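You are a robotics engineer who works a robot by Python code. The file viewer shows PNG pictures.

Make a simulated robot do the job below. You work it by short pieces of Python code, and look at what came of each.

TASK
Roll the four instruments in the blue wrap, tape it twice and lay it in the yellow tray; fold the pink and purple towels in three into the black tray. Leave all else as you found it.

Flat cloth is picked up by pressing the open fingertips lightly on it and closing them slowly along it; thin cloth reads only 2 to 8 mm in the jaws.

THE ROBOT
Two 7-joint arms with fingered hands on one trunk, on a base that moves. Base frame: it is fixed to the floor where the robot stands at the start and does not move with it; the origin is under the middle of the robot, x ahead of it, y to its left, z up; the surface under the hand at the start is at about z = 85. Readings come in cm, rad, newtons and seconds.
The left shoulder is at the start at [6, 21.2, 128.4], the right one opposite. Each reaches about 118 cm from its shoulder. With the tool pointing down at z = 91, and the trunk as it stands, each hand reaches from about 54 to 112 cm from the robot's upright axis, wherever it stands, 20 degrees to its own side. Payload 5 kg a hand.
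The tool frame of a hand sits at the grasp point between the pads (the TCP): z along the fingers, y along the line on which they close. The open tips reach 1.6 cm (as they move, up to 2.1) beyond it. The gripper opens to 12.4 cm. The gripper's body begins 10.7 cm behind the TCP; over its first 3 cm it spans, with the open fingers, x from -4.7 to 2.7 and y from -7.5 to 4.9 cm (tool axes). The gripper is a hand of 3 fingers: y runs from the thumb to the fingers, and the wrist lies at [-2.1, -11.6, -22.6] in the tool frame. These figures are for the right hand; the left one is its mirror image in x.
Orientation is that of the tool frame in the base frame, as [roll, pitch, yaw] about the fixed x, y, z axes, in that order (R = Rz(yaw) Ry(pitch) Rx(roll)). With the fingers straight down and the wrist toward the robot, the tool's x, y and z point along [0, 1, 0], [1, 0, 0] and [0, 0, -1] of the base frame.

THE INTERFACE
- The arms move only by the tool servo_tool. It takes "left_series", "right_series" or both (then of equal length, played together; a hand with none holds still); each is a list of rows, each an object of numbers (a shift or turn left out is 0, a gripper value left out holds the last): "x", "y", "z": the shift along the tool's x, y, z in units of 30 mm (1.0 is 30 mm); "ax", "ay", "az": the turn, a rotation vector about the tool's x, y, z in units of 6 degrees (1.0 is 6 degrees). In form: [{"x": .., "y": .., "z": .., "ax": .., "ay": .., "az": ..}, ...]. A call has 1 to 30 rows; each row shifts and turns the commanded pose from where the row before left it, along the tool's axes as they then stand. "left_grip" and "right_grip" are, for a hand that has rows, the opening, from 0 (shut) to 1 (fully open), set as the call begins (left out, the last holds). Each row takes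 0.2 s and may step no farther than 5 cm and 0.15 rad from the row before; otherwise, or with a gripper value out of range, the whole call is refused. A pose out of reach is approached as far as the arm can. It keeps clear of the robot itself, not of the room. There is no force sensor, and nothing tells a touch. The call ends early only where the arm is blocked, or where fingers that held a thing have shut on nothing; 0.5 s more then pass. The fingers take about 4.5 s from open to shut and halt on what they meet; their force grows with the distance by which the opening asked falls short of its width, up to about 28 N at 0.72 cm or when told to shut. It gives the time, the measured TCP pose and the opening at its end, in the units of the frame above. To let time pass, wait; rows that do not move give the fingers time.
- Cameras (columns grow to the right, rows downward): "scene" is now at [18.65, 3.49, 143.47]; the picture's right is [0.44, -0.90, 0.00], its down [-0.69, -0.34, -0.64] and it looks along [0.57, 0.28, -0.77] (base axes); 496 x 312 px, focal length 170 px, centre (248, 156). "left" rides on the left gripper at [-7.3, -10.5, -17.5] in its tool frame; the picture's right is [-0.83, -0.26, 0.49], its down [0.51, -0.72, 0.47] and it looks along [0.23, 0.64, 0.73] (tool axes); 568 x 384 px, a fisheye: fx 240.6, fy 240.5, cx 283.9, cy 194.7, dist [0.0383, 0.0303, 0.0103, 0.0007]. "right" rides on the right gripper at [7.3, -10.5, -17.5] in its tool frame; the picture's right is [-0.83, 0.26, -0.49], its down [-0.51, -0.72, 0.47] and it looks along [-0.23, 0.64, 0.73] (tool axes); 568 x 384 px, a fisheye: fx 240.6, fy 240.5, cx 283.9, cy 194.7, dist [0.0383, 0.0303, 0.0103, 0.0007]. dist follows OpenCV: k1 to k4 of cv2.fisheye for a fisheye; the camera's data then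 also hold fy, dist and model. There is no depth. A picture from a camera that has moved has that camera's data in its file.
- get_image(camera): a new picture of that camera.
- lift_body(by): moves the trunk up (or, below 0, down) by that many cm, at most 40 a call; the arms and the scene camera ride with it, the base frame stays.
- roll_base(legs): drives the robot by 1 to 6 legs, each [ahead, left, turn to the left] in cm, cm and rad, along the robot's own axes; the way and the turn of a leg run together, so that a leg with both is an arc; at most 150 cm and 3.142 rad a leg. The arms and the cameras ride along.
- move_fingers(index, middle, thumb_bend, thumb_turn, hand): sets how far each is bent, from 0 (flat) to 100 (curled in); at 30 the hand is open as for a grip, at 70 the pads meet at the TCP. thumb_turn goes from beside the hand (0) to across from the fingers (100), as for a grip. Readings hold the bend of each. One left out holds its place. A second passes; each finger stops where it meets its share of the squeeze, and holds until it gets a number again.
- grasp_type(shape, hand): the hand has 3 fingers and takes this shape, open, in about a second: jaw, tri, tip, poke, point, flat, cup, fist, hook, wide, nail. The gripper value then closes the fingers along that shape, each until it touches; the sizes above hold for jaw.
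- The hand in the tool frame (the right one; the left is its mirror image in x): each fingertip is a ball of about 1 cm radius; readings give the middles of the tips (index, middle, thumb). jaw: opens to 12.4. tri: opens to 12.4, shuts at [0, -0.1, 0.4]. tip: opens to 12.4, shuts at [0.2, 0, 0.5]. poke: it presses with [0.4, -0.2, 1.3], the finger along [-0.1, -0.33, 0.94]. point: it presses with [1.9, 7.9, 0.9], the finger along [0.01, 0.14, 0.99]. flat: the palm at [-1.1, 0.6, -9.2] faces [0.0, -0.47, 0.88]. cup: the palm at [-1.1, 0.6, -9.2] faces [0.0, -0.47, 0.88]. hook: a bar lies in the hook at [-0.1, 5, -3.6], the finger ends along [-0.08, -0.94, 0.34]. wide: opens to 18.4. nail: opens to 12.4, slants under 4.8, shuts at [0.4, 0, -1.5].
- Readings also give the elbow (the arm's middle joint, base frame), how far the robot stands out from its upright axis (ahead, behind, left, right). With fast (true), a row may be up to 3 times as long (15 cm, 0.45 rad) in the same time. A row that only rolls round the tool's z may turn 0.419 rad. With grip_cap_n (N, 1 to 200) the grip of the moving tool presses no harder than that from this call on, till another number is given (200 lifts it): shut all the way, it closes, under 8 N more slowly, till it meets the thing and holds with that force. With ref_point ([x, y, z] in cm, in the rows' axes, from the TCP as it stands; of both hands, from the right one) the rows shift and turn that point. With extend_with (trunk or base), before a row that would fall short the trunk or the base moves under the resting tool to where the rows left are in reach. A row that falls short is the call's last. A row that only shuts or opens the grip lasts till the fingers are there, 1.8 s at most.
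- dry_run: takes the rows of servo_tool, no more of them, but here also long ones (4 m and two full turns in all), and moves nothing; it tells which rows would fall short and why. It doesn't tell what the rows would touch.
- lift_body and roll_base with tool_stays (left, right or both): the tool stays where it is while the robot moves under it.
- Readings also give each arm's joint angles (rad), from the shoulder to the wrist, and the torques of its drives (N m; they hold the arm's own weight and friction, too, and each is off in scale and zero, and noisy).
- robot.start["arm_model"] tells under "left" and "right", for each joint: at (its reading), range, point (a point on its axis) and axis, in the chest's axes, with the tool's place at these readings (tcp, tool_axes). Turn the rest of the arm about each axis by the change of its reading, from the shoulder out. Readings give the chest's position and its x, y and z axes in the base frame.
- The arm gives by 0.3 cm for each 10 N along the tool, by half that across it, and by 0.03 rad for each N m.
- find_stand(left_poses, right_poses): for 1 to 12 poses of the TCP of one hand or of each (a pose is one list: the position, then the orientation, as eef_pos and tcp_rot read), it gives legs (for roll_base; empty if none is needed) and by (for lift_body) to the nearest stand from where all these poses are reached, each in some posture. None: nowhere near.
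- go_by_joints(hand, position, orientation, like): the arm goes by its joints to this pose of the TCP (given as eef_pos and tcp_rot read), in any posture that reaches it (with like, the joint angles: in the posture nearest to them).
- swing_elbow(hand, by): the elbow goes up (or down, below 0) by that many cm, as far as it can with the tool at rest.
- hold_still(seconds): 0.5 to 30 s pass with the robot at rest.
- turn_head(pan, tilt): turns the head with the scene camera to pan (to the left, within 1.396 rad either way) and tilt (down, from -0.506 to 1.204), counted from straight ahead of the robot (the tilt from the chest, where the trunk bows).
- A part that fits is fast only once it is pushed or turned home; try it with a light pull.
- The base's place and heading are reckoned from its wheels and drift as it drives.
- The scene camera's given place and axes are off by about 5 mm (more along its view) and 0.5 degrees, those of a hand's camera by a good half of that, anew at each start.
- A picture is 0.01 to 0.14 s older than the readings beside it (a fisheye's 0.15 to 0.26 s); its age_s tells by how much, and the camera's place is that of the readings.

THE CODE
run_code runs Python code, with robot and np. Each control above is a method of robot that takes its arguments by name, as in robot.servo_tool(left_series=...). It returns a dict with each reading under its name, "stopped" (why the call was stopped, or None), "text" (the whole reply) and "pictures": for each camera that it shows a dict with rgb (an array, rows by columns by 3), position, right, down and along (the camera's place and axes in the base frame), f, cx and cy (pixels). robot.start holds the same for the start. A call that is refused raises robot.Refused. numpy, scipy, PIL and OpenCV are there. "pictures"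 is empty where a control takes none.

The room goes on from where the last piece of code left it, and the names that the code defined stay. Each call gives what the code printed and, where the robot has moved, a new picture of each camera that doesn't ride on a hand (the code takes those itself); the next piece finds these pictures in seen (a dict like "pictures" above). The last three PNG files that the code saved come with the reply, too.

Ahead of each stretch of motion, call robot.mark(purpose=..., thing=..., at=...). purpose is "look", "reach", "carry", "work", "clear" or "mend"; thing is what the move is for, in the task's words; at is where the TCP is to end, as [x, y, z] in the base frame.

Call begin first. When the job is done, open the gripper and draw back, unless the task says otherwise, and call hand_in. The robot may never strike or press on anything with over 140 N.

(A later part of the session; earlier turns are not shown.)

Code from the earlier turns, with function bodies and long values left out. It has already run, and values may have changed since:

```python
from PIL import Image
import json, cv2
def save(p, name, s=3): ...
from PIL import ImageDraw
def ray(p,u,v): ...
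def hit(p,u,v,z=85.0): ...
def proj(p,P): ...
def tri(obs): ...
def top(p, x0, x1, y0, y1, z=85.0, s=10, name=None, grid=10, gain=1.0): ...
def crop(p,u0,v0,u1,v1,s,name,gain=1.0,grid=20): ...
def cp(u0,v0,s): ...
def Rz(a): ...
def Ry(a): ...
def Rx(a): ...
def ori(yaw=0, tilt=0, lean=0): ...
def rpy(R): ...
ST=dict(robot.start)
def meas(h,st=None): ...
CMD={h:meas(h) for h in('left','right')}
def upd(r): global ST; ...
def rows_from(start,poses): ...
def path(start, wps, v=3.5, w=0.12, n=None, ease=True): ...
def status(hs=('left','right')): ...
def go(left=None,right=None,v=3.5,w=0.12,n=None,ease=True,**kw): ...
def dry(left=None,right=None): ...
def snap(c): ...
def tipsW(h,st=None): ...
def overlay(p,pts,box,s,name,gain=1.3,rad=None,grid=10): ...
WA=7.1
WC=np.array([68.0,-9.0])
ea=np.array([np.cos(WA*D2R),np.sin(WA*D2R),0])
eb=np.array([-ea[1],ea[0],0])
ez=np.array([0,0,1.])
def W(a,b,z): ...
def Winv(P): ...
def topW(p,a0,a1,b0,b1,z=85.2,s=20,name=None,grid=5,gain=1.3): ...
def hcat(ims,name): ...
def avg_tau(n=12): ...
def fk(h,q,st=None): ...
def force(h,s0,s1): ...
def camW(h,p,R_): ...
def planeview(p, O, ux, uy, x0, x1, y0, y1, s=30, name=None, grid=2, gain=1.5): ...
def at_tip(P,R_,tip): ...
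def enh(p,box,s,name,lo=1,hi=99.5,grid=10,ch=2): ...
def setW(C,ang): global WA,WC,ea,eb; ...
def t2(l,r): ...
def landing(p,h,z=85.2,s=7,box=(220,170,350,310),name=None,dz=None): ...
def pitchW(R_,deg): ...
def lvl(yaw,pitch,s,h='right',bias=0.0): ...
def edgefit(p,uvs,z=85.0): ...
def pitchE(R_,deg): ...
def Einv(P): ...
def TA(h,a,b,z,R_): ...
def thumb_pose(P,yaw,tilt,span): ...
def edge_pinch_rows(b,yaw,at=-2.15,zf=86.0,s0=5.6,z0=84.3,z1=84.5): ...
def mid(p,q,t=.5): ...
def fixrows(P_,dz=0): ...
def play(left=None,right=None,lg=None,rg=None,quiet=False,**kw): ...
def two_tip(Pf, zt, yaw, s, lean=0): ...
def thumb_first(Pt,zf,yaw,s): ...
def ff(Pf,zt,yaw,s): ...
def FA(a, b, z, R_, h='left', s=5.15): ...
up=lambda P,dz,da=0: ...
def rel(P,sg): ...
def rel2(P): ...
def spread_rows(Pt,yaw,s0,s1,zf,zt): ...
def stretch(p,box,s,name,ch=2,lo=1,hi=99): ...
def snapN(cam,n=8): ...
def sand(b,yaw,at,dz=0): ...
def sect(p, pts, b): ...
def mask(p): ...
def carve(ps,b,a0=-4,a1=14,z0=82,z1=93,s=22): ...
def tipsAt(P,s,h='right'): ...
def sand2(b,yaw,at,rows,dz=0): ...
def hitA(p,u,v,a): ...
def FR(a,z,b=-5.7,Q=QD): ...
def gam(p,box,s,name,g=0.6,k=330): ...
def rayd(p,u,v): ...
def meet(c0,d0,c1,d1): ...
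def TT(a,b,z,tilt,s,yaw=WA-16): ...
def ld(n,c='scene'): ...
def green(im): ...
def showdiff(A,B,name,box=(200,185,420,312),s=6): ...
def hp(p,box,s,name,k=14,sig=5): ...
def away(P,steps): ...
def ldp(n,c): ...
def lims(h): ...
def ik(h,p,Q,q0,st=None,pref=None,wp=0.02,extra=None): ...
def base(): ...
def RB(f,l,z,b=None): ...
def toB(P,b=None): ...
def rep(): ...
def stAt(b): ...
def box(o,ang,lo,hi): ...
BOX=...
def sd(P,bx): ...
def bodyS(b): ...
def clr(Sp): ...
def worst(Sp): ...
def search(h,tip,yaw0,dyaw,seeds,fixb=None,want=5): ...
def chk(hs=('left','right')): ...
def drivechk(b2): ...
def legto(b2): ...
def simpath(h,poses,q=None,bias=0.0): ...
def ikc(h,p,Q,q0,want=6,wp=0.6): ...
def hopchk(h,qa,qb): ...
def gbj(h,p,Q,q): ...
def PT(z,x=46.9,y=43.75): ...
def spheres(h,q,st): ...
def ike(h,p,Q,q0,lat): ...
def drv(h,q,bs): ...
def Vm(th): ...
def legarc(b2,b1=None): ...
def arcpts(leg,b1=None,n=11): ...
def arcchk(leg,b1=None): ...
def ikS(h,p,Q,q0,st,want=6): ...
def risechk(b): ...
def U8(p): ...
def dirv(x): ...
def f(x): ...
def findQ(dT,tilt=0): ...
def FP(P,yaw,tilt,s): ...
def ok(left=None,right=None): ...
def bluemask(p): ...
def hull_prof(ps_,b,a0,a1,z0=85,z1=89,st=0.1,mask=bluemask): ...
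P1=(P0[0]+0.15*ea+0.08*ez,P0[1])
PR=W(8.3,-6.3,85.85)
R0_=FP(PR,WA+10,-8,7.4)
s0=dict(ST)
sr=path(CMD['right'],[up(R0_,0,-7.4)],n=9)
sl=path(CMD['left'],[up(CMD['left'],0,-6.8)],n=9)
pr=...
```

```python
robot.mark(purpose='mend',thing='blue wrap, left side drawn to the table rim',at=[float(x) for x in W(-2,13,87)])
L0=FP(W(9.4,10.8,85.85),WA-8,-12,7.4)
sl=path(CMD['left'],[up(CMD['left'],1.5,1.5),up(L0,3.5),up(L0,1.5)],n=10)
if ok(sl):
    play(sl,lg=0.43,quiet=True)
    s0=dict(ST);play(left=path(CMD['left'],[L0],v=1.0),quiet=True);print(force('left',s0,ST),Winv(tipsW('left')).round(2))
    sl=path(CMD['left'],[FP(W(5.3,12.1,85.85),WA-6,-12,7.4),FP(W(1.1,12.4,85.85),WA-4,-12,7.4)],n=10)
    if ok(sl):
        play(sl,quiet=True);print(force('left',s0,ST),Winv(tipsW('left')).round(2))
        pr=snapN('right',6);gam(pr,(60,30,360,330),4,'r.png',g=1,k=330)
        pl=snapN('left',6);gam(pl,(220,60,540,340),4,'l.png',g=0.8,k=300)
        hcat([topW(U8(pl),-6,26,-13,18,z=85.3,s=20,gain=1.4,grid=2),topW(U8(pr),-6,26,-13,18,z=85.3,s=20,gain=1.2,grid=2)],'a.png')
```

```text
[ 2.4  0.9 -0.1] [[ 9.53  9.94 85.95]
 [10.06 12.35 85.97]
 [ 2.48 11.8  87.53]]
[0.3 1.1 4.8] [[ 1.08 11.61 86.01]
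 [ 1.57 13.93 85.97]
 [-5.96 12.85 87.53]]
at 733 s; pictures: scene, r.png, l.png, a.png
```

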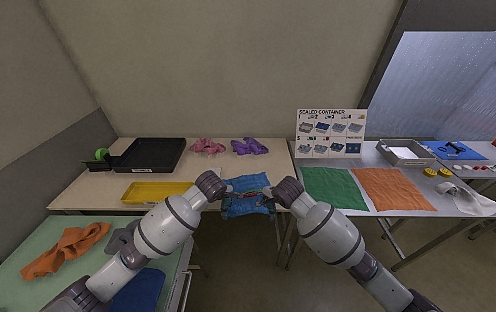

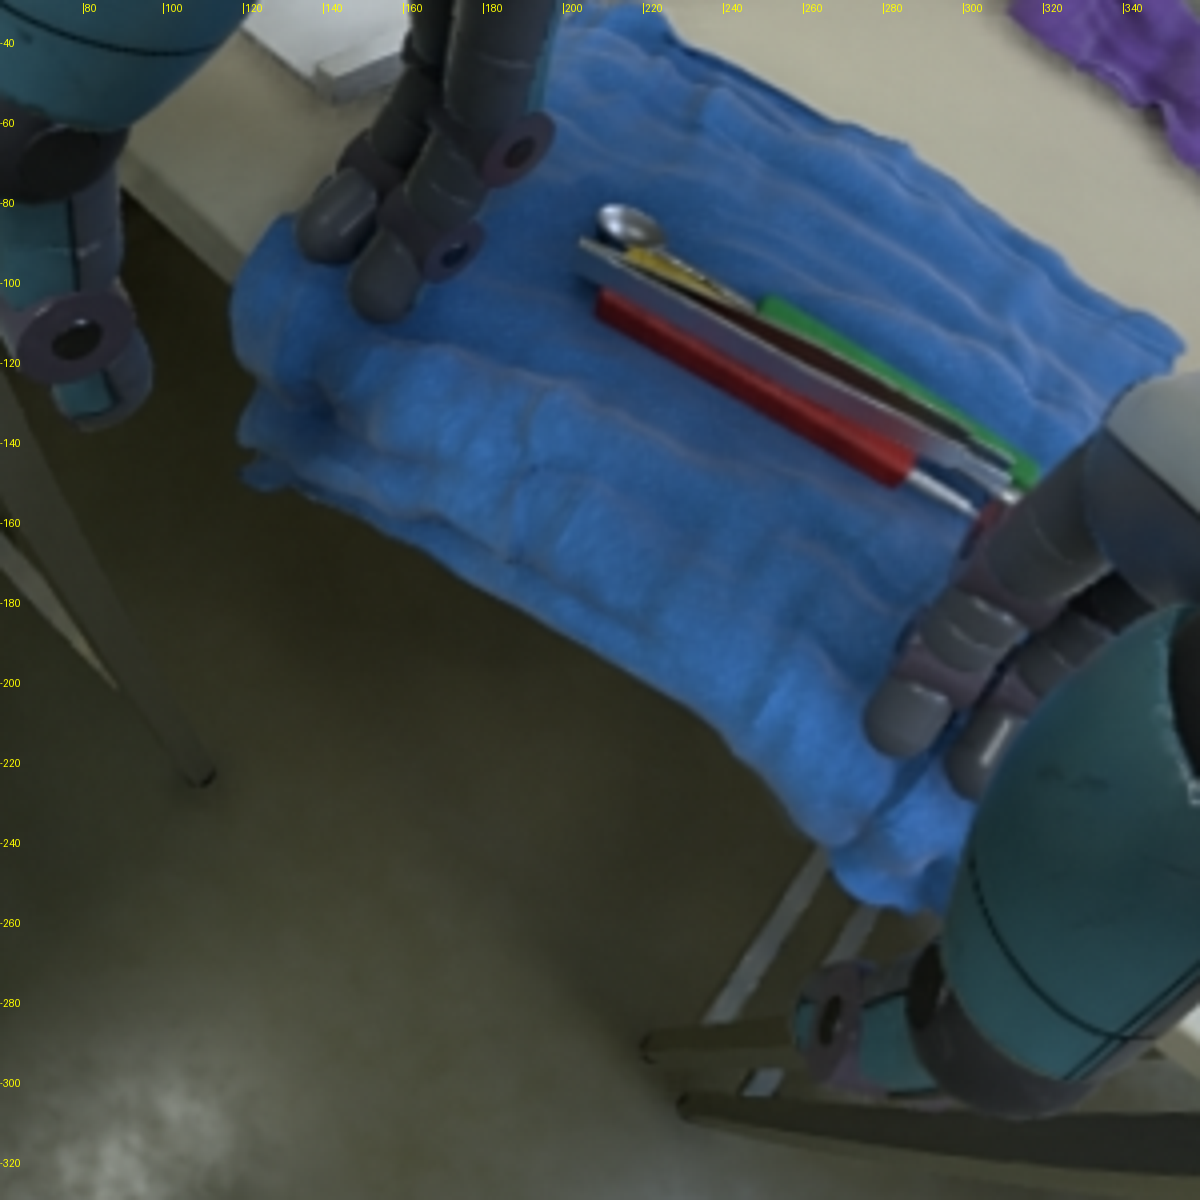

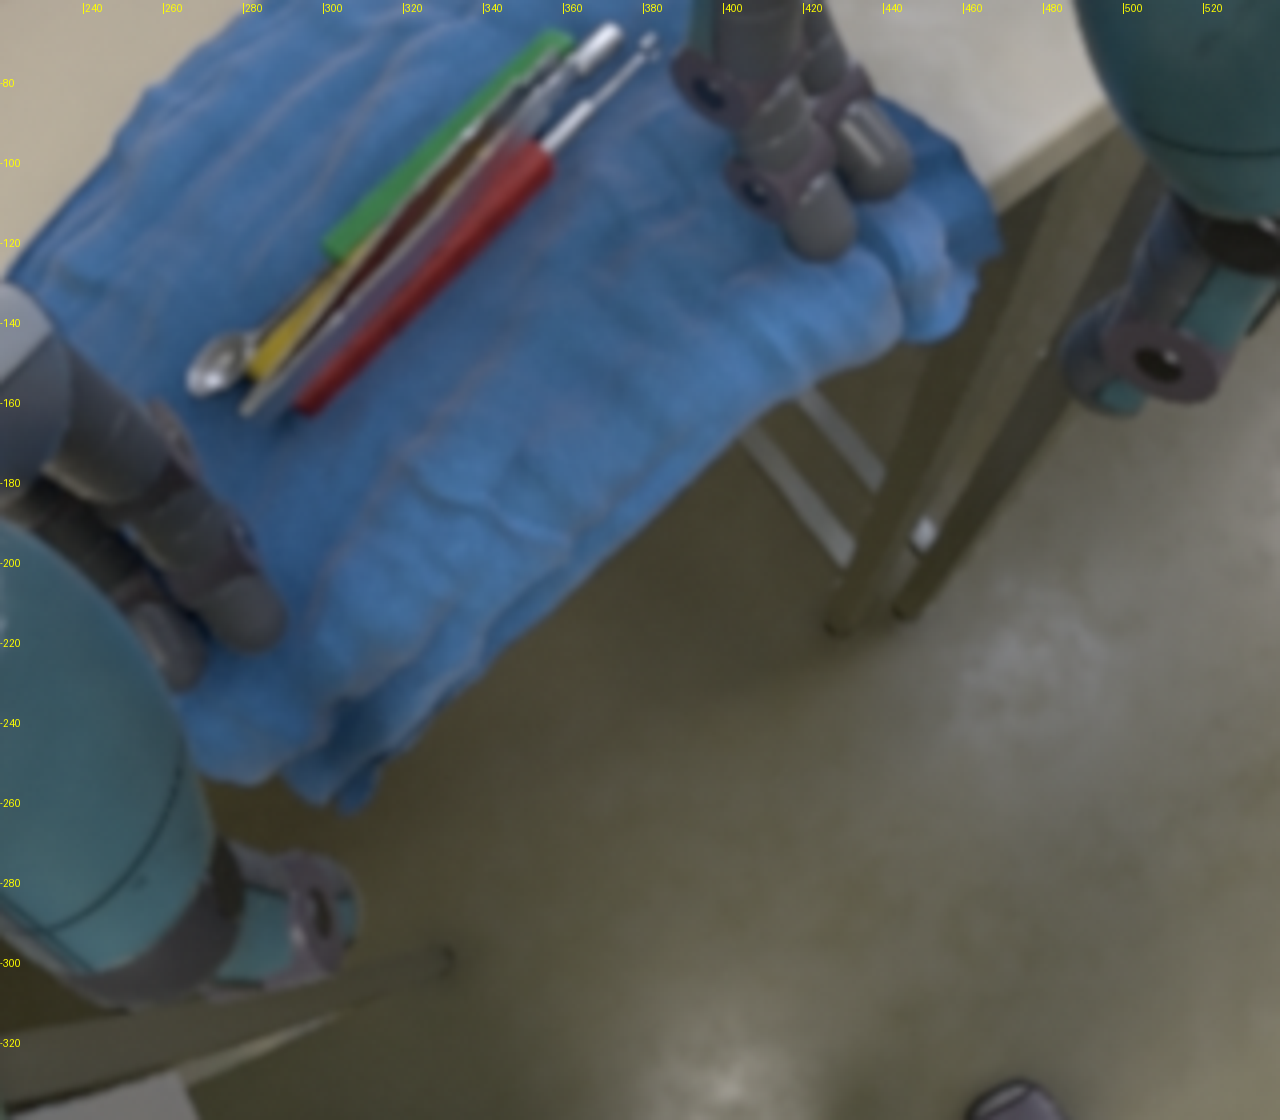

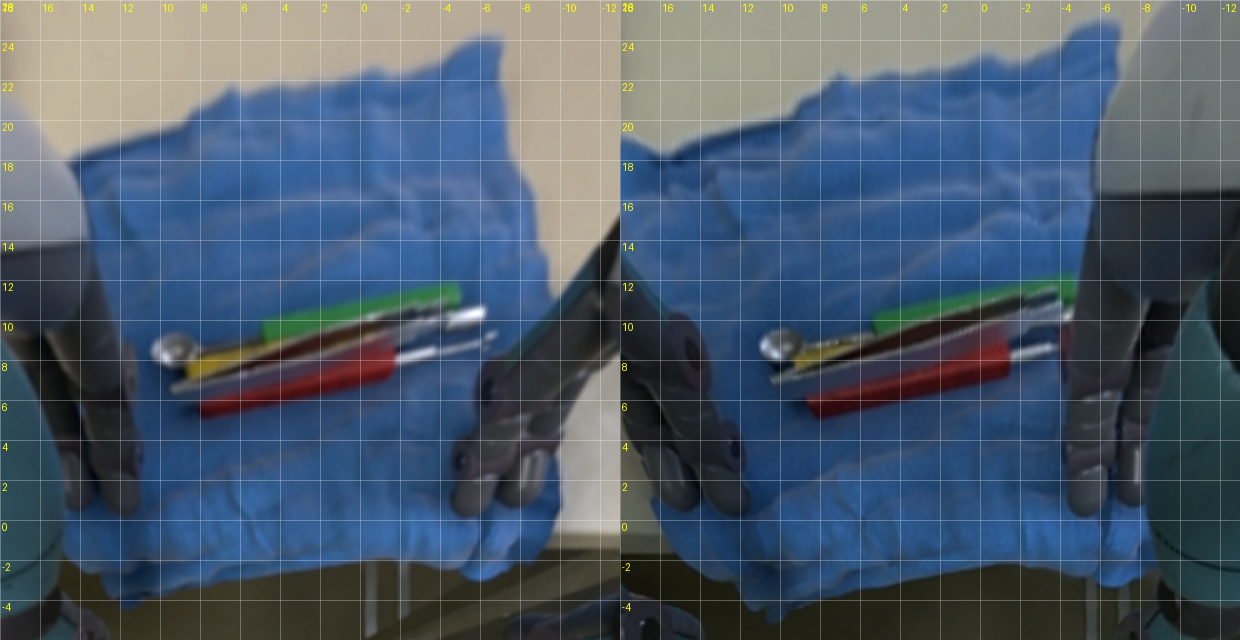

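```python
sl=path(CMD['left'],[FP(W(5.0,11.9,85.85),WA-9,-12,7.4)],n=7)
if ok(sl):
    play(sl,quiet=True);print(force('left',s0,ST),Winv(tipsW('left')).round(2))
    pr=snapN('right',6);gam(pr,(60,30,360,330),4,'r.png',g=1,k=330)
    pl=snapN('left',6);gam(pl,(220,60,540,340),4,'l.png',g=0.8,k=300)
    hcat([topW(U8(pl),-6,26,-13,18,z=85.3,s=20,gain=1.4,grid=2),topW(U8(pr),-6,26,-13,18,z=85.3,s=20,gain=1.2,grid=2)],'a.png')
```

```text
[-0.1  1.2  2.4] [[ 5.04 11.08 85.98]
 [ 5.59 13.39 85.96]
 [-2.   12.99 87.52]]
at 736 s; pictures: scene, r.png, l.png, a.png
```

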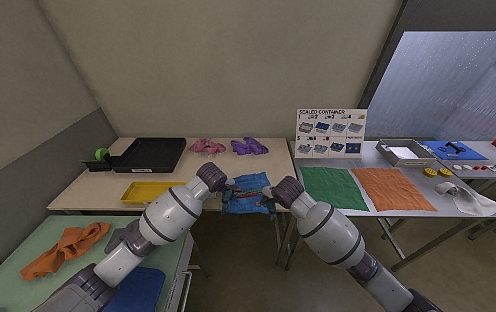

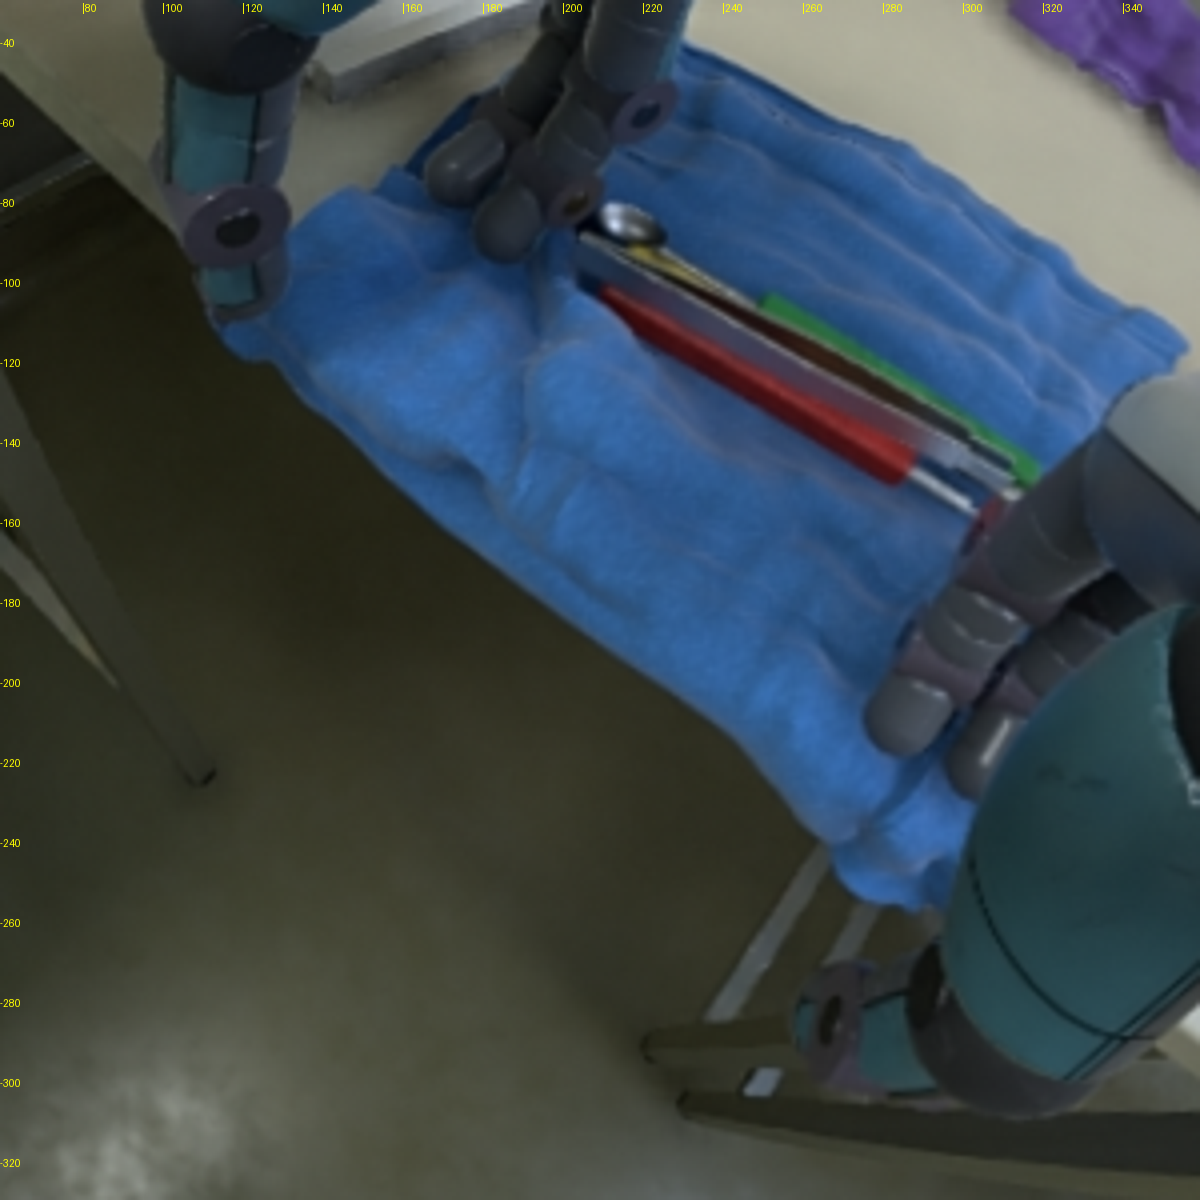

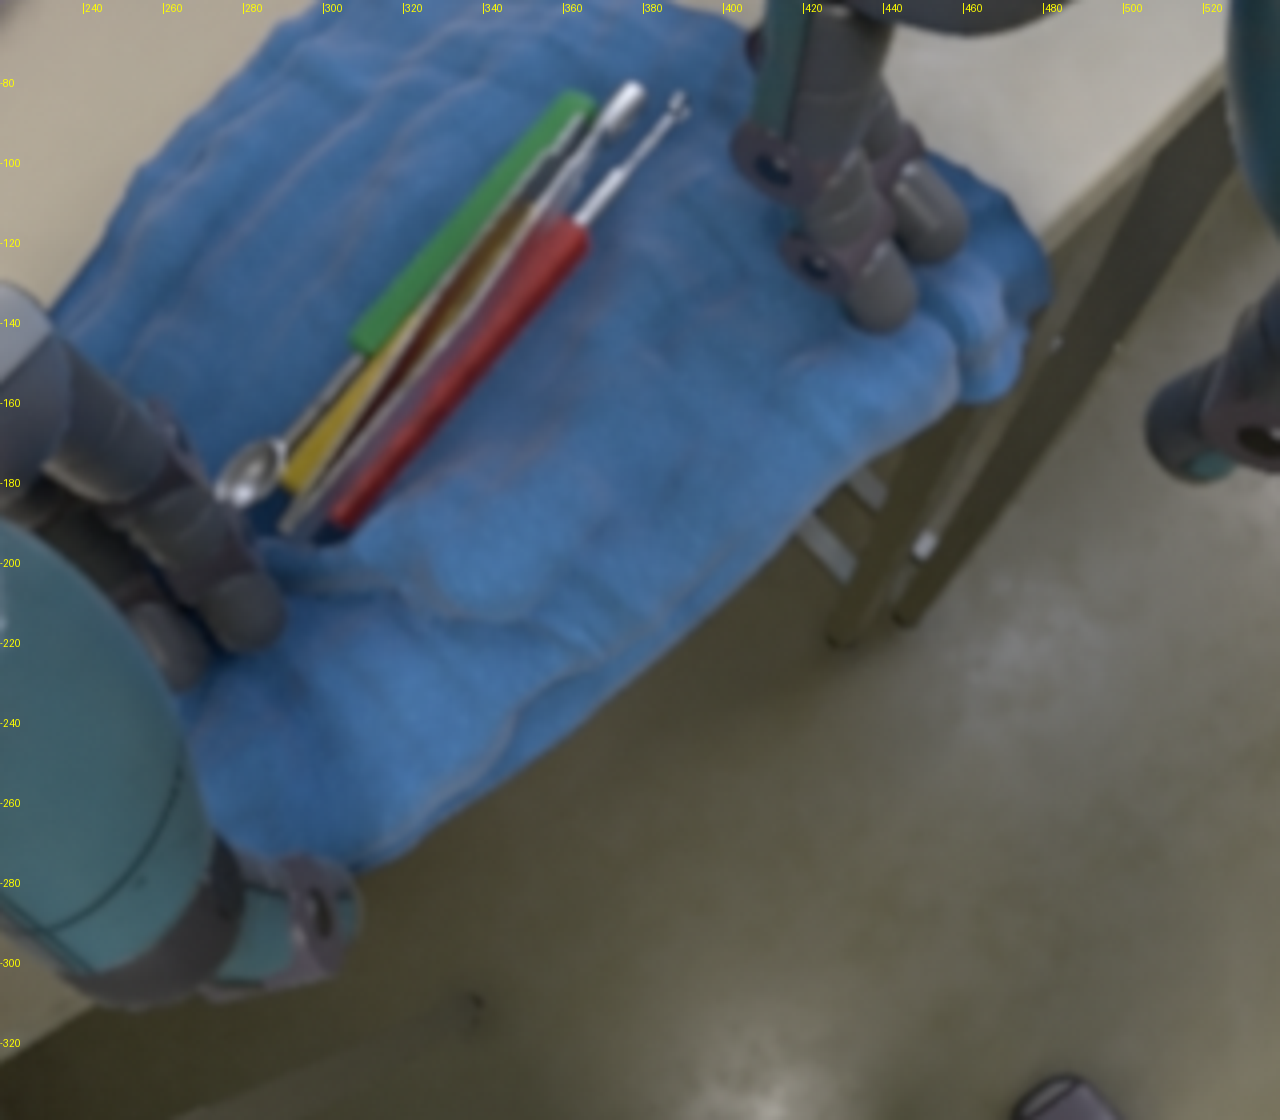

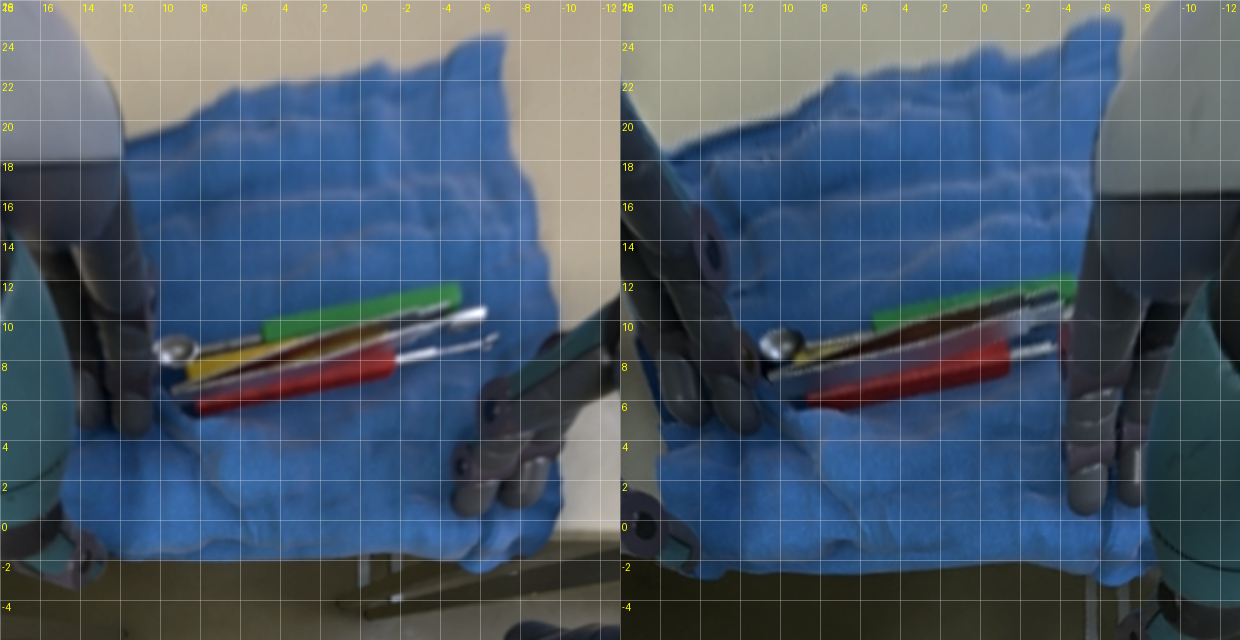

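```python
robot.mark(purpose='reach',thing='near corners of the blue wrap',at=[float(x) for x in W(-1.5,-6.3,85.8)])
PR=W(1.0,-6.3,85.9)
sr=[FP(PR,WA+10+0.5*i,-8+43*i/8,7.4) for i in range(1,9)]
sl=path(CMD['left'],[FP(W(3.7,12.1,85.85),WA-8,-12,7.4)],n=2)
sl+=path(sl[-1],[FP(W(3.4,12.1,87.4),WA-8,-6,7.4),FP(W(1.2,12.1,87.4),WA-8,2,7.4),FP(W(0.9,12.1,85.95),WA-8,10,7.4)],n=7)
sl+=[FP(W(0.9,12.1,85.92),WA-8,t,7.4) for t in(17,24,30,35)]
if ok(sl,sr):
    play(sl,sr,quiet=True);print(Winv(tipsW('left')).round(2),Winv(tipsW('right')).round(2));chk()
    pr=snapN('right',6);gam(pr,(40,30,360,330),4,'r.png',g=1,k=330)
    pl=snapN('left',6);gam(pl,(220,60,540,340),4,'l.png',g=0.8,k=300)
```

```text
[[ 1.07 11.25 85.93]
 [ 1.48 13.54 86.02]
 [-4.88 12.86 81.64]] [[ 0.92 -5.46 85.94]
 [ 1.49 -7.75 86.05]
 [-4.9  -7.79 81.87]]
left clear (-1.2, 'top', 12) elbow [-12.  33.  96.] q [0.014, 0.553, -0.62, 2.077, -0.614, -0.714, 1.063]
right clear (-0.9, 'top', 12) elbow [ -2. -54.  95.] q [-0.051, 0.506, -0.501, 2.08, -0.44, -0.579, 0.829]
at 740 s; pictures: scene, r.png, l.png
```

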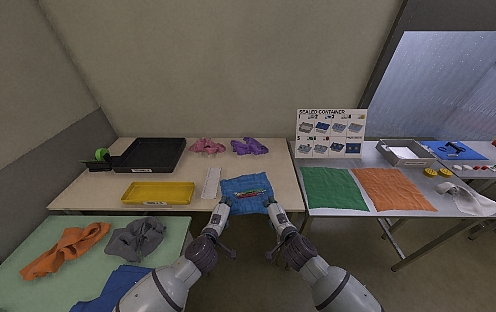

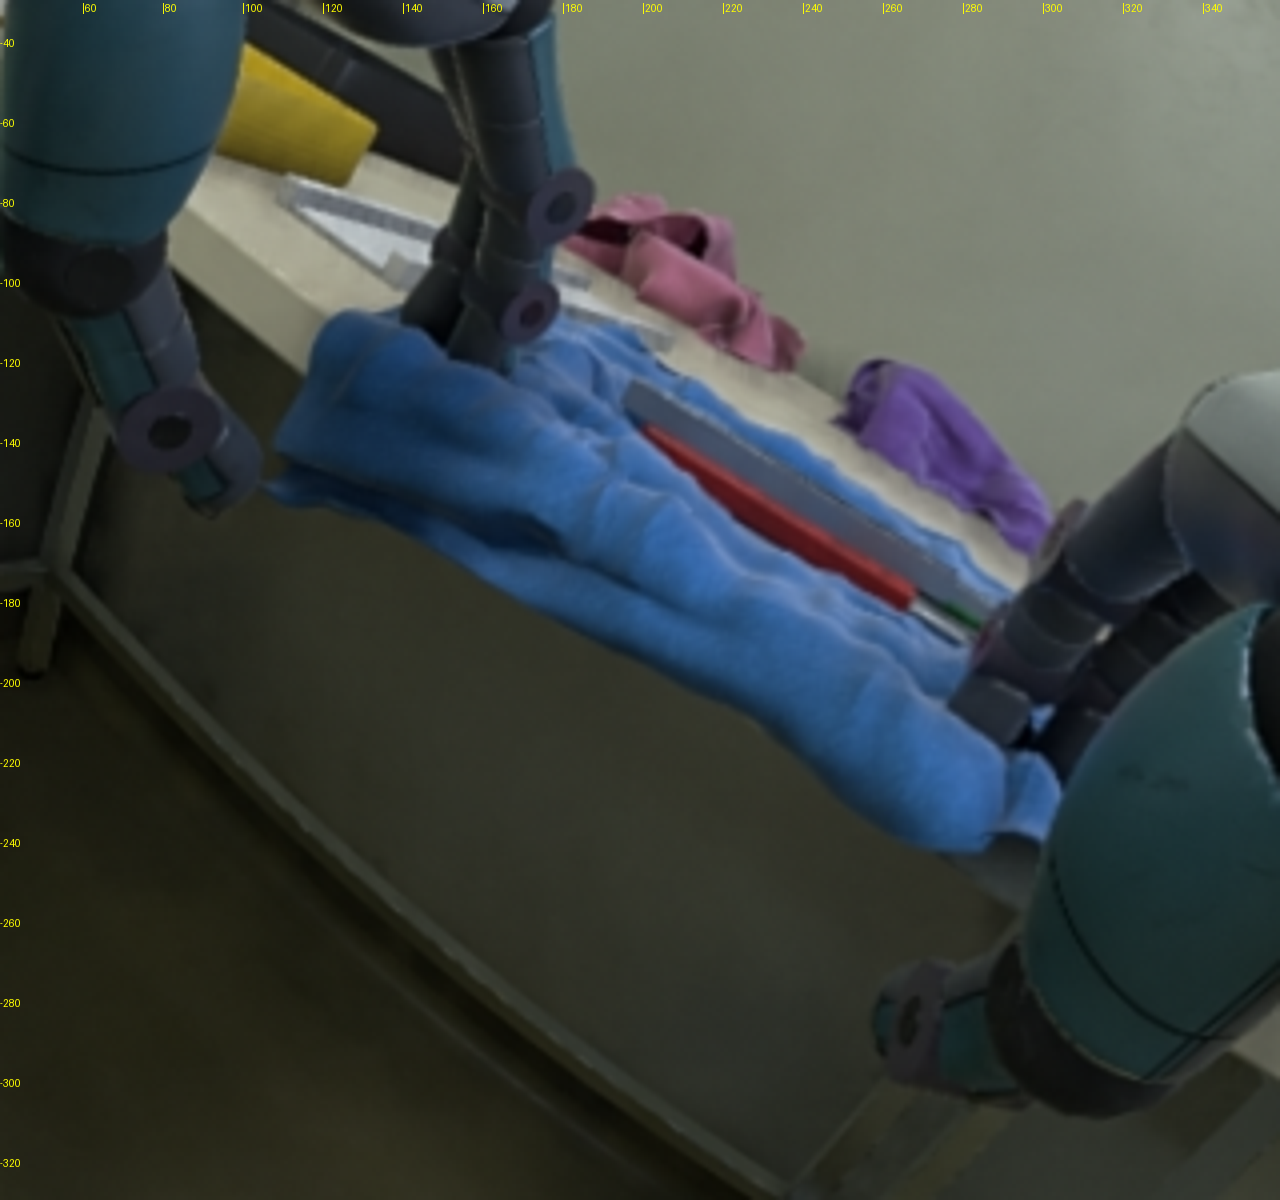

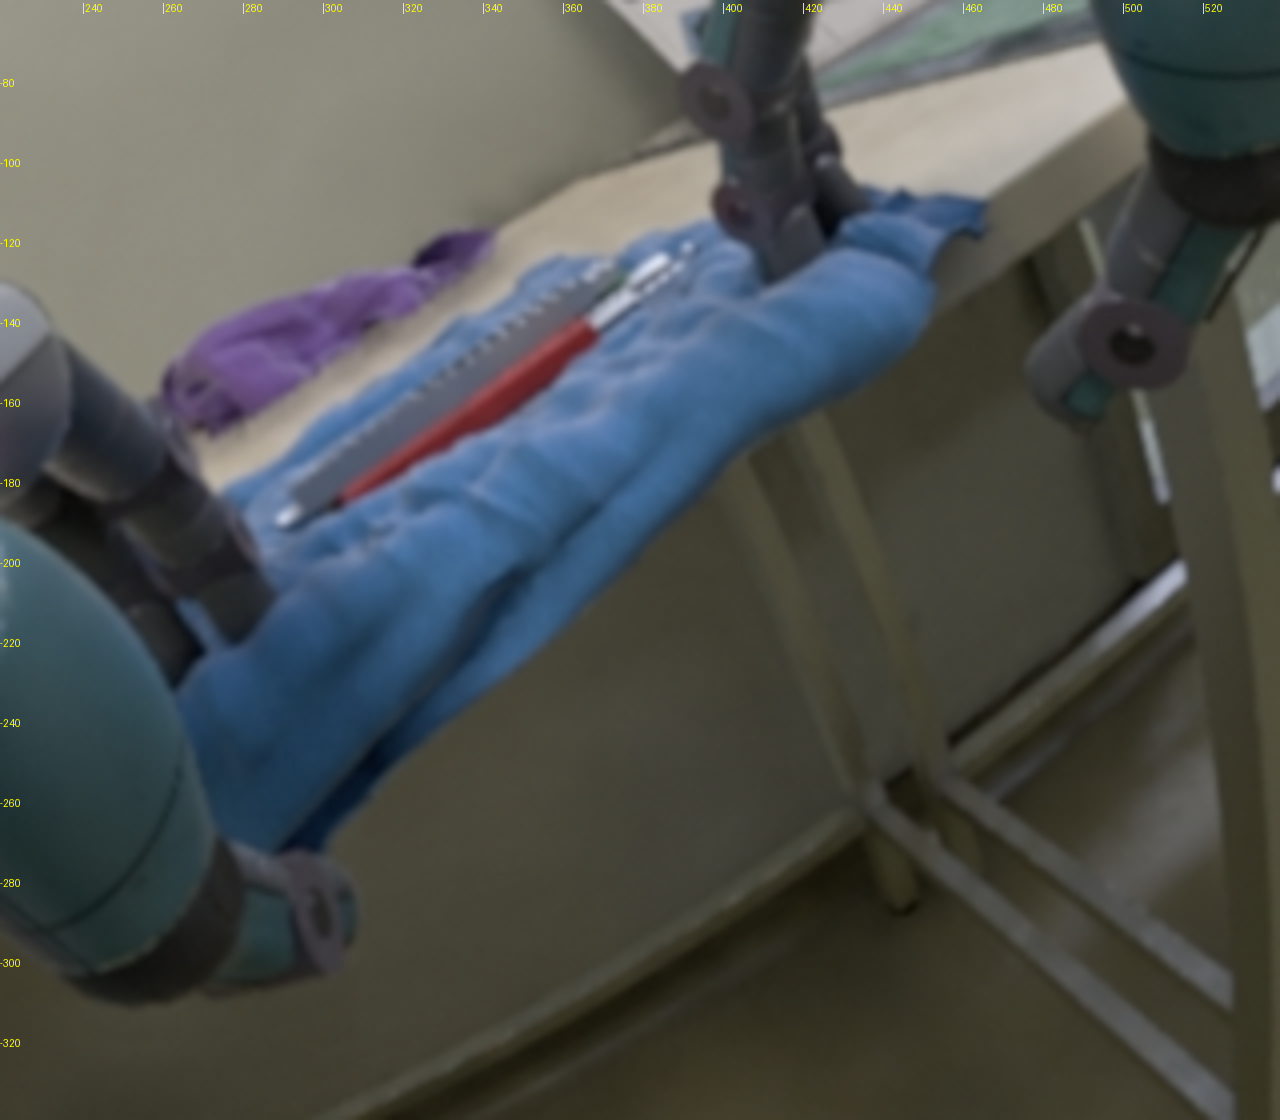

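```python
def faceview(p,a,b0,b1,z0,z1,s=30,gain=1.3):
    Zs=z1-(np.arange(int((z1-z0)*s))+.5)/s;Bs=b1-(np.arange(int((b1-b0)*s))+.5)/s
    Zz,Bb=np.meshgrid(Zs,Bs,indexing='ij');P=np.r_[WC,0]+a*ea+Bb[...,None]*eb+Zz[...,None]*ez
    uv=proj(p,P).astype(np.float32);im=np.clip(cv2.remap(p['rgb'],uv[...,0],uv[...,1],cv2.INTER_CUBIC)*gain,0,255).astype(np.uint8)
    I=Image.fromarray(im);D=ImageDraw.Draw(I,'RGBA')
    for z in range(int(np.ceil(z0)),int(z1)+1):D.line([(0,(z1-z)*s),(I.width,(z1-z)*s)],fill=(255,255,255,50));D.text((2,(z1-z)*s+1),str(z),fill=(255,255,0,255))
    for b in range(int(np.ceil(b0/2))*2,int(b1)+1,2):D.line([((b1-b)*s,0),((b1-b)*s,I.height)],fill=(255,255,255,50));D.text(((b1-b)*s+2,2),str(b),fill=(255,255,0,255))
    return I
def vcat(ims,name):
    I=Image.new('RGB',(max(i.width for i in ims),sum(i.height for i in ims)));y=0
    for i in ims:I.paste(i,(0,y));y+=i.height
    I.save(name)
ps=snapN('scene',10)
vcat([faceview(pl,-2.2,-12,19,79,88,36),faceview(pr,-2.2,-12,19,79,88,36),faceview(ps,-2.2,-12,19,79,88,36)],'a.png')
print([Winv(p['position']).round(1) for p in(pl,pr,ps)])
```

```text
[array([-21.7,   7.7,  92.3]), array([-22.1,  -4.4,  92.5]), array([-44.5,   2.3, 155.6])]
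at 740 s; pictures: a.png
```

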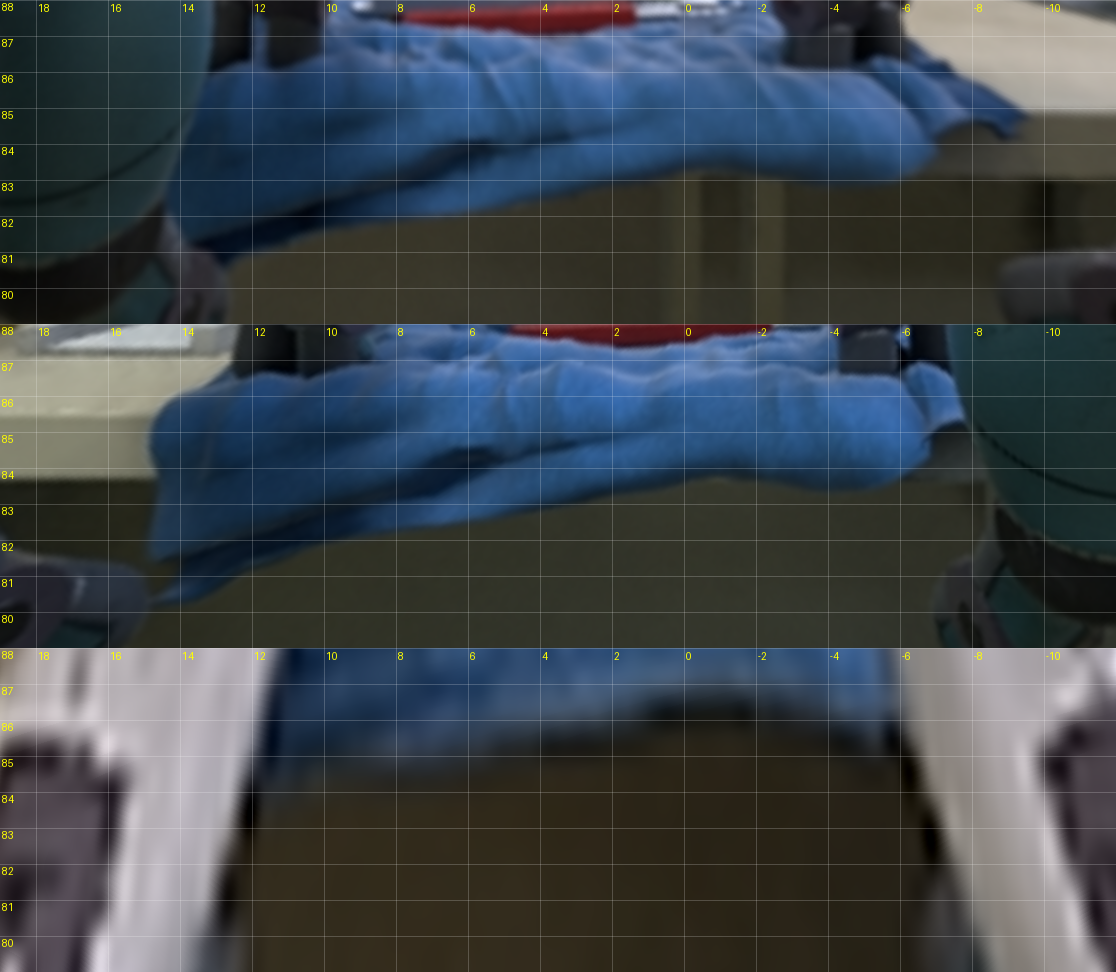

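```python
g0=BOX['gtop']
BOX['gtop']=(g0[0],g0[1],g0[2],np.array([4.,62.,81.]))
BOX['gstuff']=(g0[0],g0[1],np.array([-100,0.,80.]),np.array([0.,60.,87.]))
def clrG(Sp,keys=('gtop','gstuff','gdrawer','ghandle','gleg')):
    return min((round(float((sd(Sp[:,:3],BOX[k])-Sp[:,3]).min()),1),k,int((sd(Sp[:,:3],BOX[k])-Sp[:,3]).argmin())) for k in keys)
ql=np.array(ST['left_joint angles']);print('now',clrG(spheres('left',ql,ST)[0]),Winv(g0[0]))
for yw in(-6,0,5):
  for tl in(50,58):
    P=thumb_pose(W(-0.2,11.8,79.9),WA+yw,tl,8.8)
    q,e,a,pts=ik('left',P[0],P[1],ql);print(yw,tl,round(e,2),q.round(2),Winv(pts[3]).round(0),clrG(spheres('left',q,ST)[0]),'cam',Winv(P[0]+P[1]@[-7.3,-10.5,-17.5]).round(1),tipsAt(P,8.8,'left')[0])
```

```text
now (2.0, 'gstuff', 6) [-4.69513598 35.12955591  0.        ]
-6 50 0.0 [ 0.01  0.44 -0.59  1.89 -1.21 -0.54  1.54] [-58.  42.  94.] (-1.3, 'gstuff', 6) cam [-18.4   6.4  86.7] [ 5.4  10.41 86.5 ]
-6 58 0.0 [ 0.13  0.57 -0.83  1.83 -1.48 -0.76  1.9 ] [-53.  47.  96.] (-1.8, 'gstuff', 6) cam [-19.2   6.5  84.2] [ 4.43 10.51 87.23]
0 50 0.0 [ 0.03  0.42 -0.63  1.89 -1.23 -0.69  1.53] [-57.  41.  93.] (-0.6, 'gstuff', 6) cam [-17.8   4.5  86.7] [ 5.51 11.   86.5 ]
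0 58 0.0 [ 0.11  0.52 -0.8   1.83 -1.46 -0.84  1.82] [-54.  45.  95.] (-2.1, 'gstuff', 6) cam [-18.5   4.5  84.2] [ 4.54 11.   87.23]
5 50 0.0 [ 0.04  0.4  -0.66  1.88 -1.24 -0.79  1.53] [-57.  40.  93.] (-0.9, 'gstuff', 5) cam [-17.1   3.   86.7] [ 5.56 11.5  86.5 ]
5 58 0.0 [ 0.1   0.47 -0.8   1.82 -1.45 -0.92  1.77] [-54.  43.  94.] (-1.3, 'gstuff', 6) cam [-17.8   2.9  84.2] [ 4.59 11.42 87.23]
at 740 s; pictures: none, as the robot has not moved
```

```python
r=robot.swing_elbow(hand='left',by=14);upd(r);print(ST['left_elbow'],ST['left_joint angles'],Winv(tipsW('left')).round(2))
ql=np.array(ST['left_joint angles'])
P=thumb_pose(W(-0.2,11.8,79.9),WA-3,56,8.8);q,e,a,pts=ik('left',P[0],P[1],ql);print(e,q.round(2),clrG(spheres('left',q,ST)[0]))
# left: lift fingers, open a little, thumb down and in under the curtain
sl=path(CMD['left'],[thumb_pose(W(-5.2,12.6,81.8),WA-7,42,8.0),thumb_pose(W(-4.0,12.2,79.6),WA-4,56,8.8),thumb_pose(W(-0.1,11.8,79.7),WA-3,57,8.8)],v=1.6,w=0.09)
# right: fingers stay, thumb comes in under the corner
sr=[FP(PR,WA+14-i*0.8,35+13*min(i,6)/6,max(5.0,7.4-0.5*i)) for i in range(1,8)]
print(len(sl),[tipsAt(p,8.8,'left')[0,2] for p in sl],tipsAt(sr[-1],5.0))
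if ok(sl,sr) and clrG(spheres('left',q,ST)[0])[0]>2:
    play(sl,sr,lg=0.545,rg=0.235,quiet=True);print(Winv(tipsW('left')).round(2),Winv(tipsW('right')).round(2),clrG(spheres('left',np.array(ST['left_joint angles']),ST)[0]))
    pr=snapN('right',6);gam(pr,(60,60,360,330),4,'r.png',g=0.9,k=340)
    pl=snapN('left',6);gam(pl,(220,60,540,340),4,'l.png',g=0.8,k=300)
```

```text
[7.09, 46.21, 110.09] [0.717, 0.864, -1.518, 2.079, -0.682, -1.126, 1.721] [[ 0.95 11.33 85.96]
 [ 1.37 13.62 86.05]
 [-4.99 12.93 81.66]]
6.651989909704165e-06 [ 0.67  0.73 -1.55  1.85 -1.13 -1.28  1.98] (1.2, 'gstuff', 7)
9 [np.float64(86.65), np.float64(87.19), np.float64(87.3), np.float64(87.0), np.float64(86.74), np.float64(86.77), np.float64(86.81), np.float64(86.89), np.float64(86.95)] [[ 0.84 -5.52 85.85]
 [ 1.28 -7.88 85.92]
 [-2.42 -6.81 82.22]]
at 742 s; pictures: scene
```

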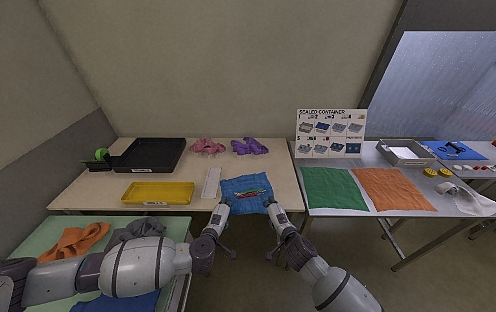

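```python
if ok(sl,sr):
    play(sl,sr,lg=0.545,rg=0.235,quiet=True);print(Winv(tipsW('left')).round(2),Winv(tipsW('right')).round(2),clrG(spheres('left',np.array(ST['left_joint angles']),ST)[0]))
    pr=snapN('right',6);gam(pr,(60,60,360,330),4,'r.png',g=0.9,k=340)
    pl=snapN('left',6);gam(pl,(220,60,540,340),4,'l.png',g=0.8,k=300)
```

```text
[[ 5.02 10.71 86.97]
 [ 5.1  13.11 87.  ]
 [ 0.26 11.76 79.68]] [[ 0.89 -5.46 85.85]
 [ 1.22 -7.85 85.99]
 [-2.32 -6.74 82.3 ]] (0.6, 'gstuff', 7)
at 745 s; pictures: scene, r.png, l.png
```

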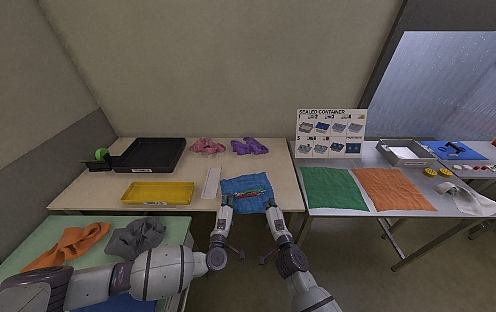

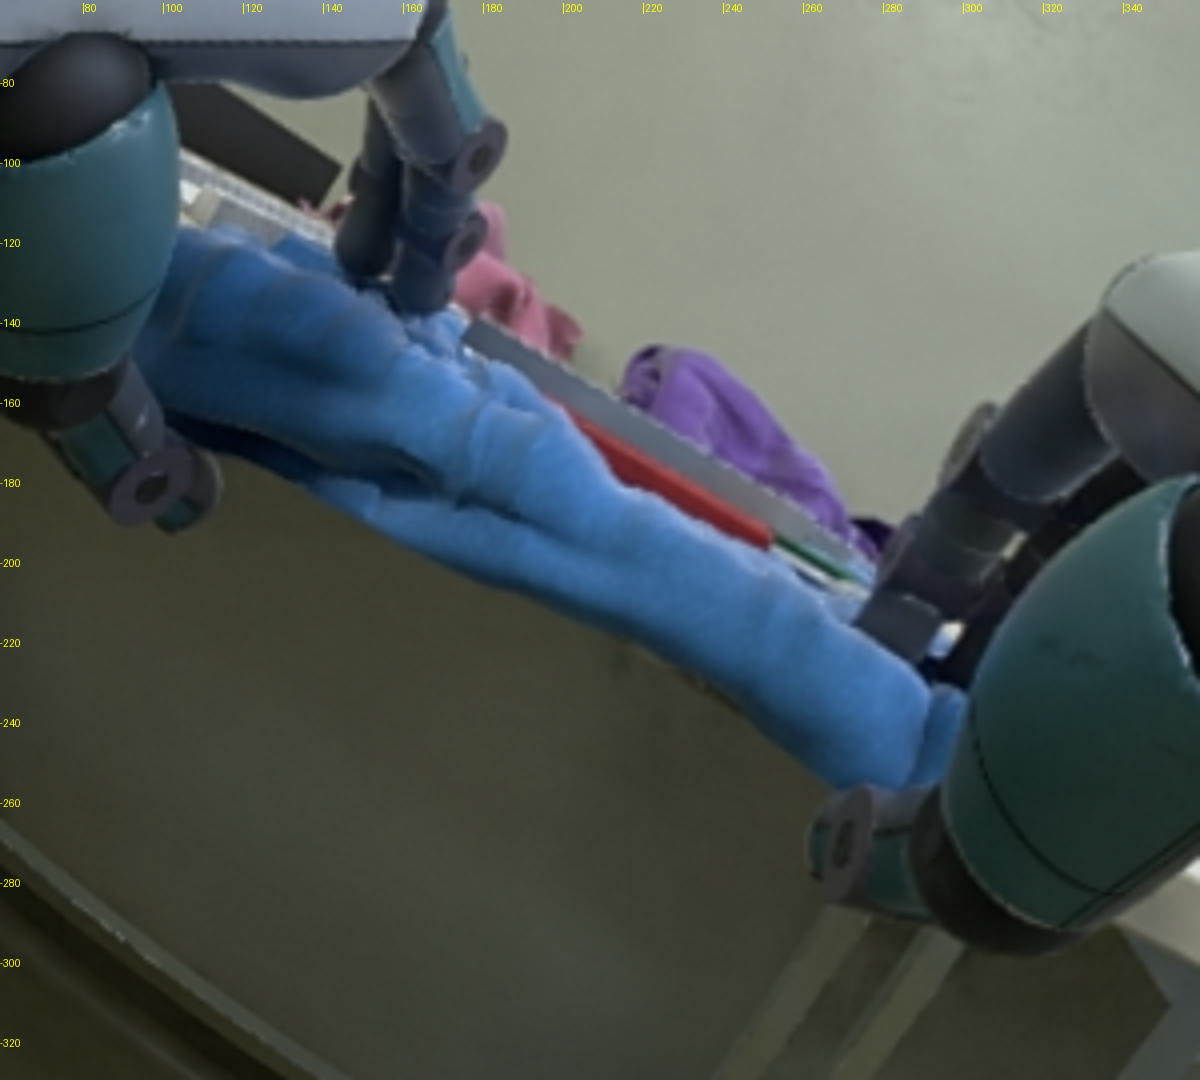

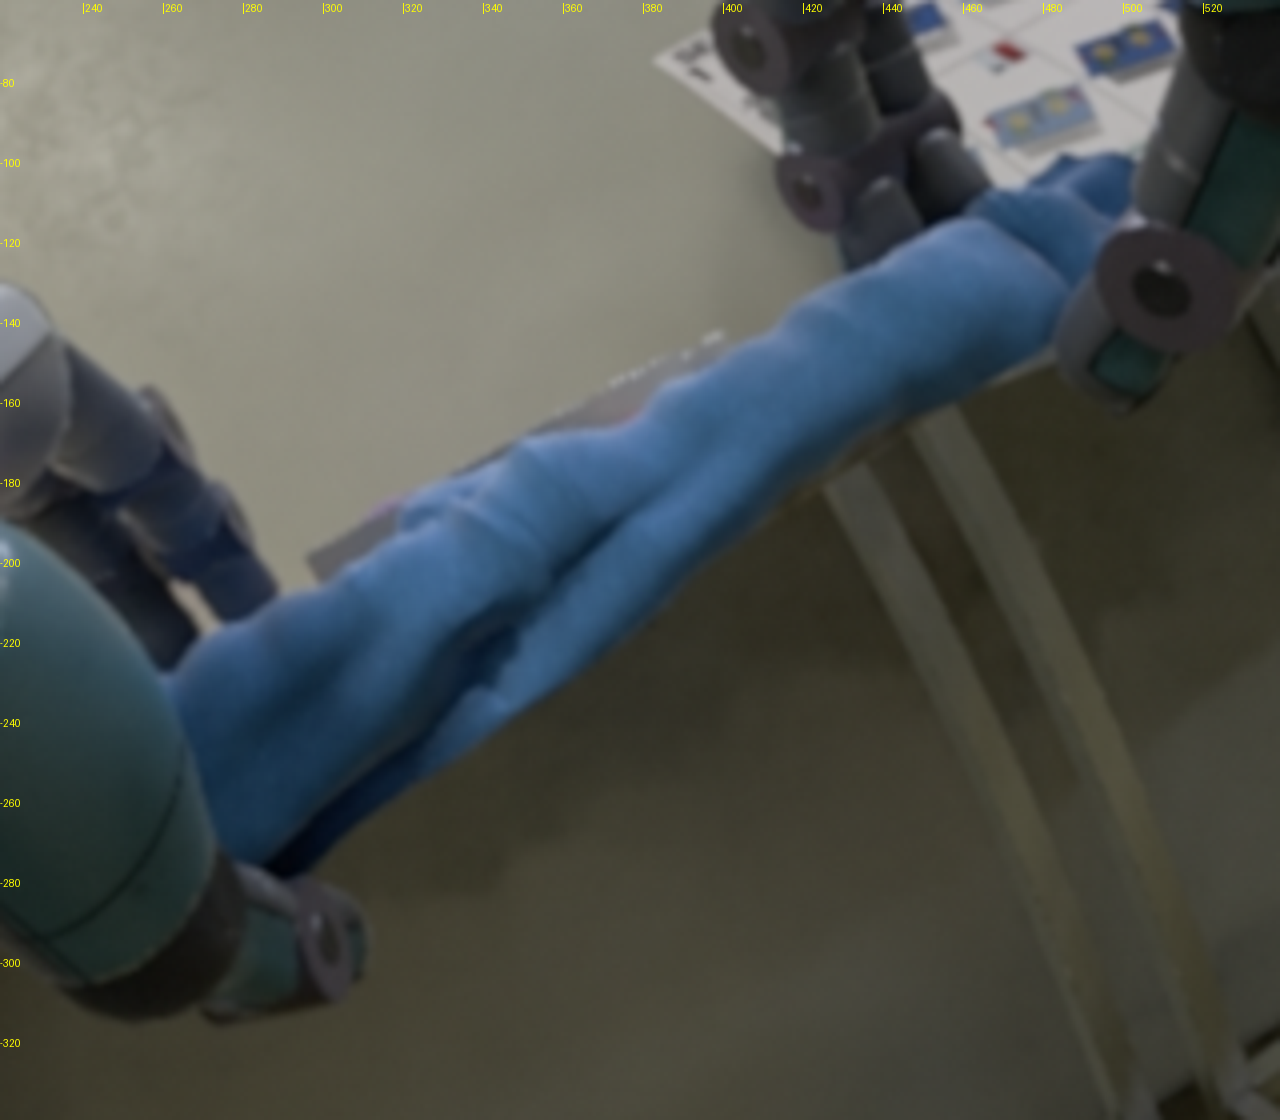

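```python
def TP(a,b,z,yaw,tilt,s): return thumb_pose(W(a,b,z),WA+yaw,tilt,s)
sl=path(CMD['left'],[TP(-0.15,11.8,81.05,-3,56,8.8),TP(-1.5,11.8,81.3,-3,55,8.8),TP(-2.25,11.8,82.4,-4,53,8.8),TP(-2.5,11.8,84.0,-5,50,8.8),TP(-2.9,11.8,85.2,-6,48,8.8)],v=0.7,ease=False)
sr=path(CMD['right'],[TP(-2.2,-6.9,82.5,9,50,5.0),TP(-2.1,-6.9,83.6,9,50,5.0),TP(-2.1,-6.9,85.0,9,48,5.0)],n=len(sl),ease=False)
if ok(sl,sr):
    s0=dict(ST);play(sl,sr,quiet=True);print(Winv(tipsW('left')).round(2),Winv(tipsW('right')).round(2),force('left',s0,ST),force('right',s0,ST))
    pr=snapN('right',6);gam(pr,(60,60,360,330),4,'r.png',g=0.9,k=340)
    pl=snapN('left',6);gam(pl,(220,60,540,340),4,'l.png',g=0.8,k=300)
```

```text
[[ 3.18 10.3  91.59]
 [ 3.38 12.69 91.63]
 [-2.59 11.73 85.13]] [[ 1.15 -5.47 88.52]
 [ 1.6  -7.89 88.56]
 [-2.05 -6.76 84.96]] [ 1.3  0.  -1.7] [-1.2  0.7 -1.1]
at 747 s; pictures: scene, r.png, l.png
```

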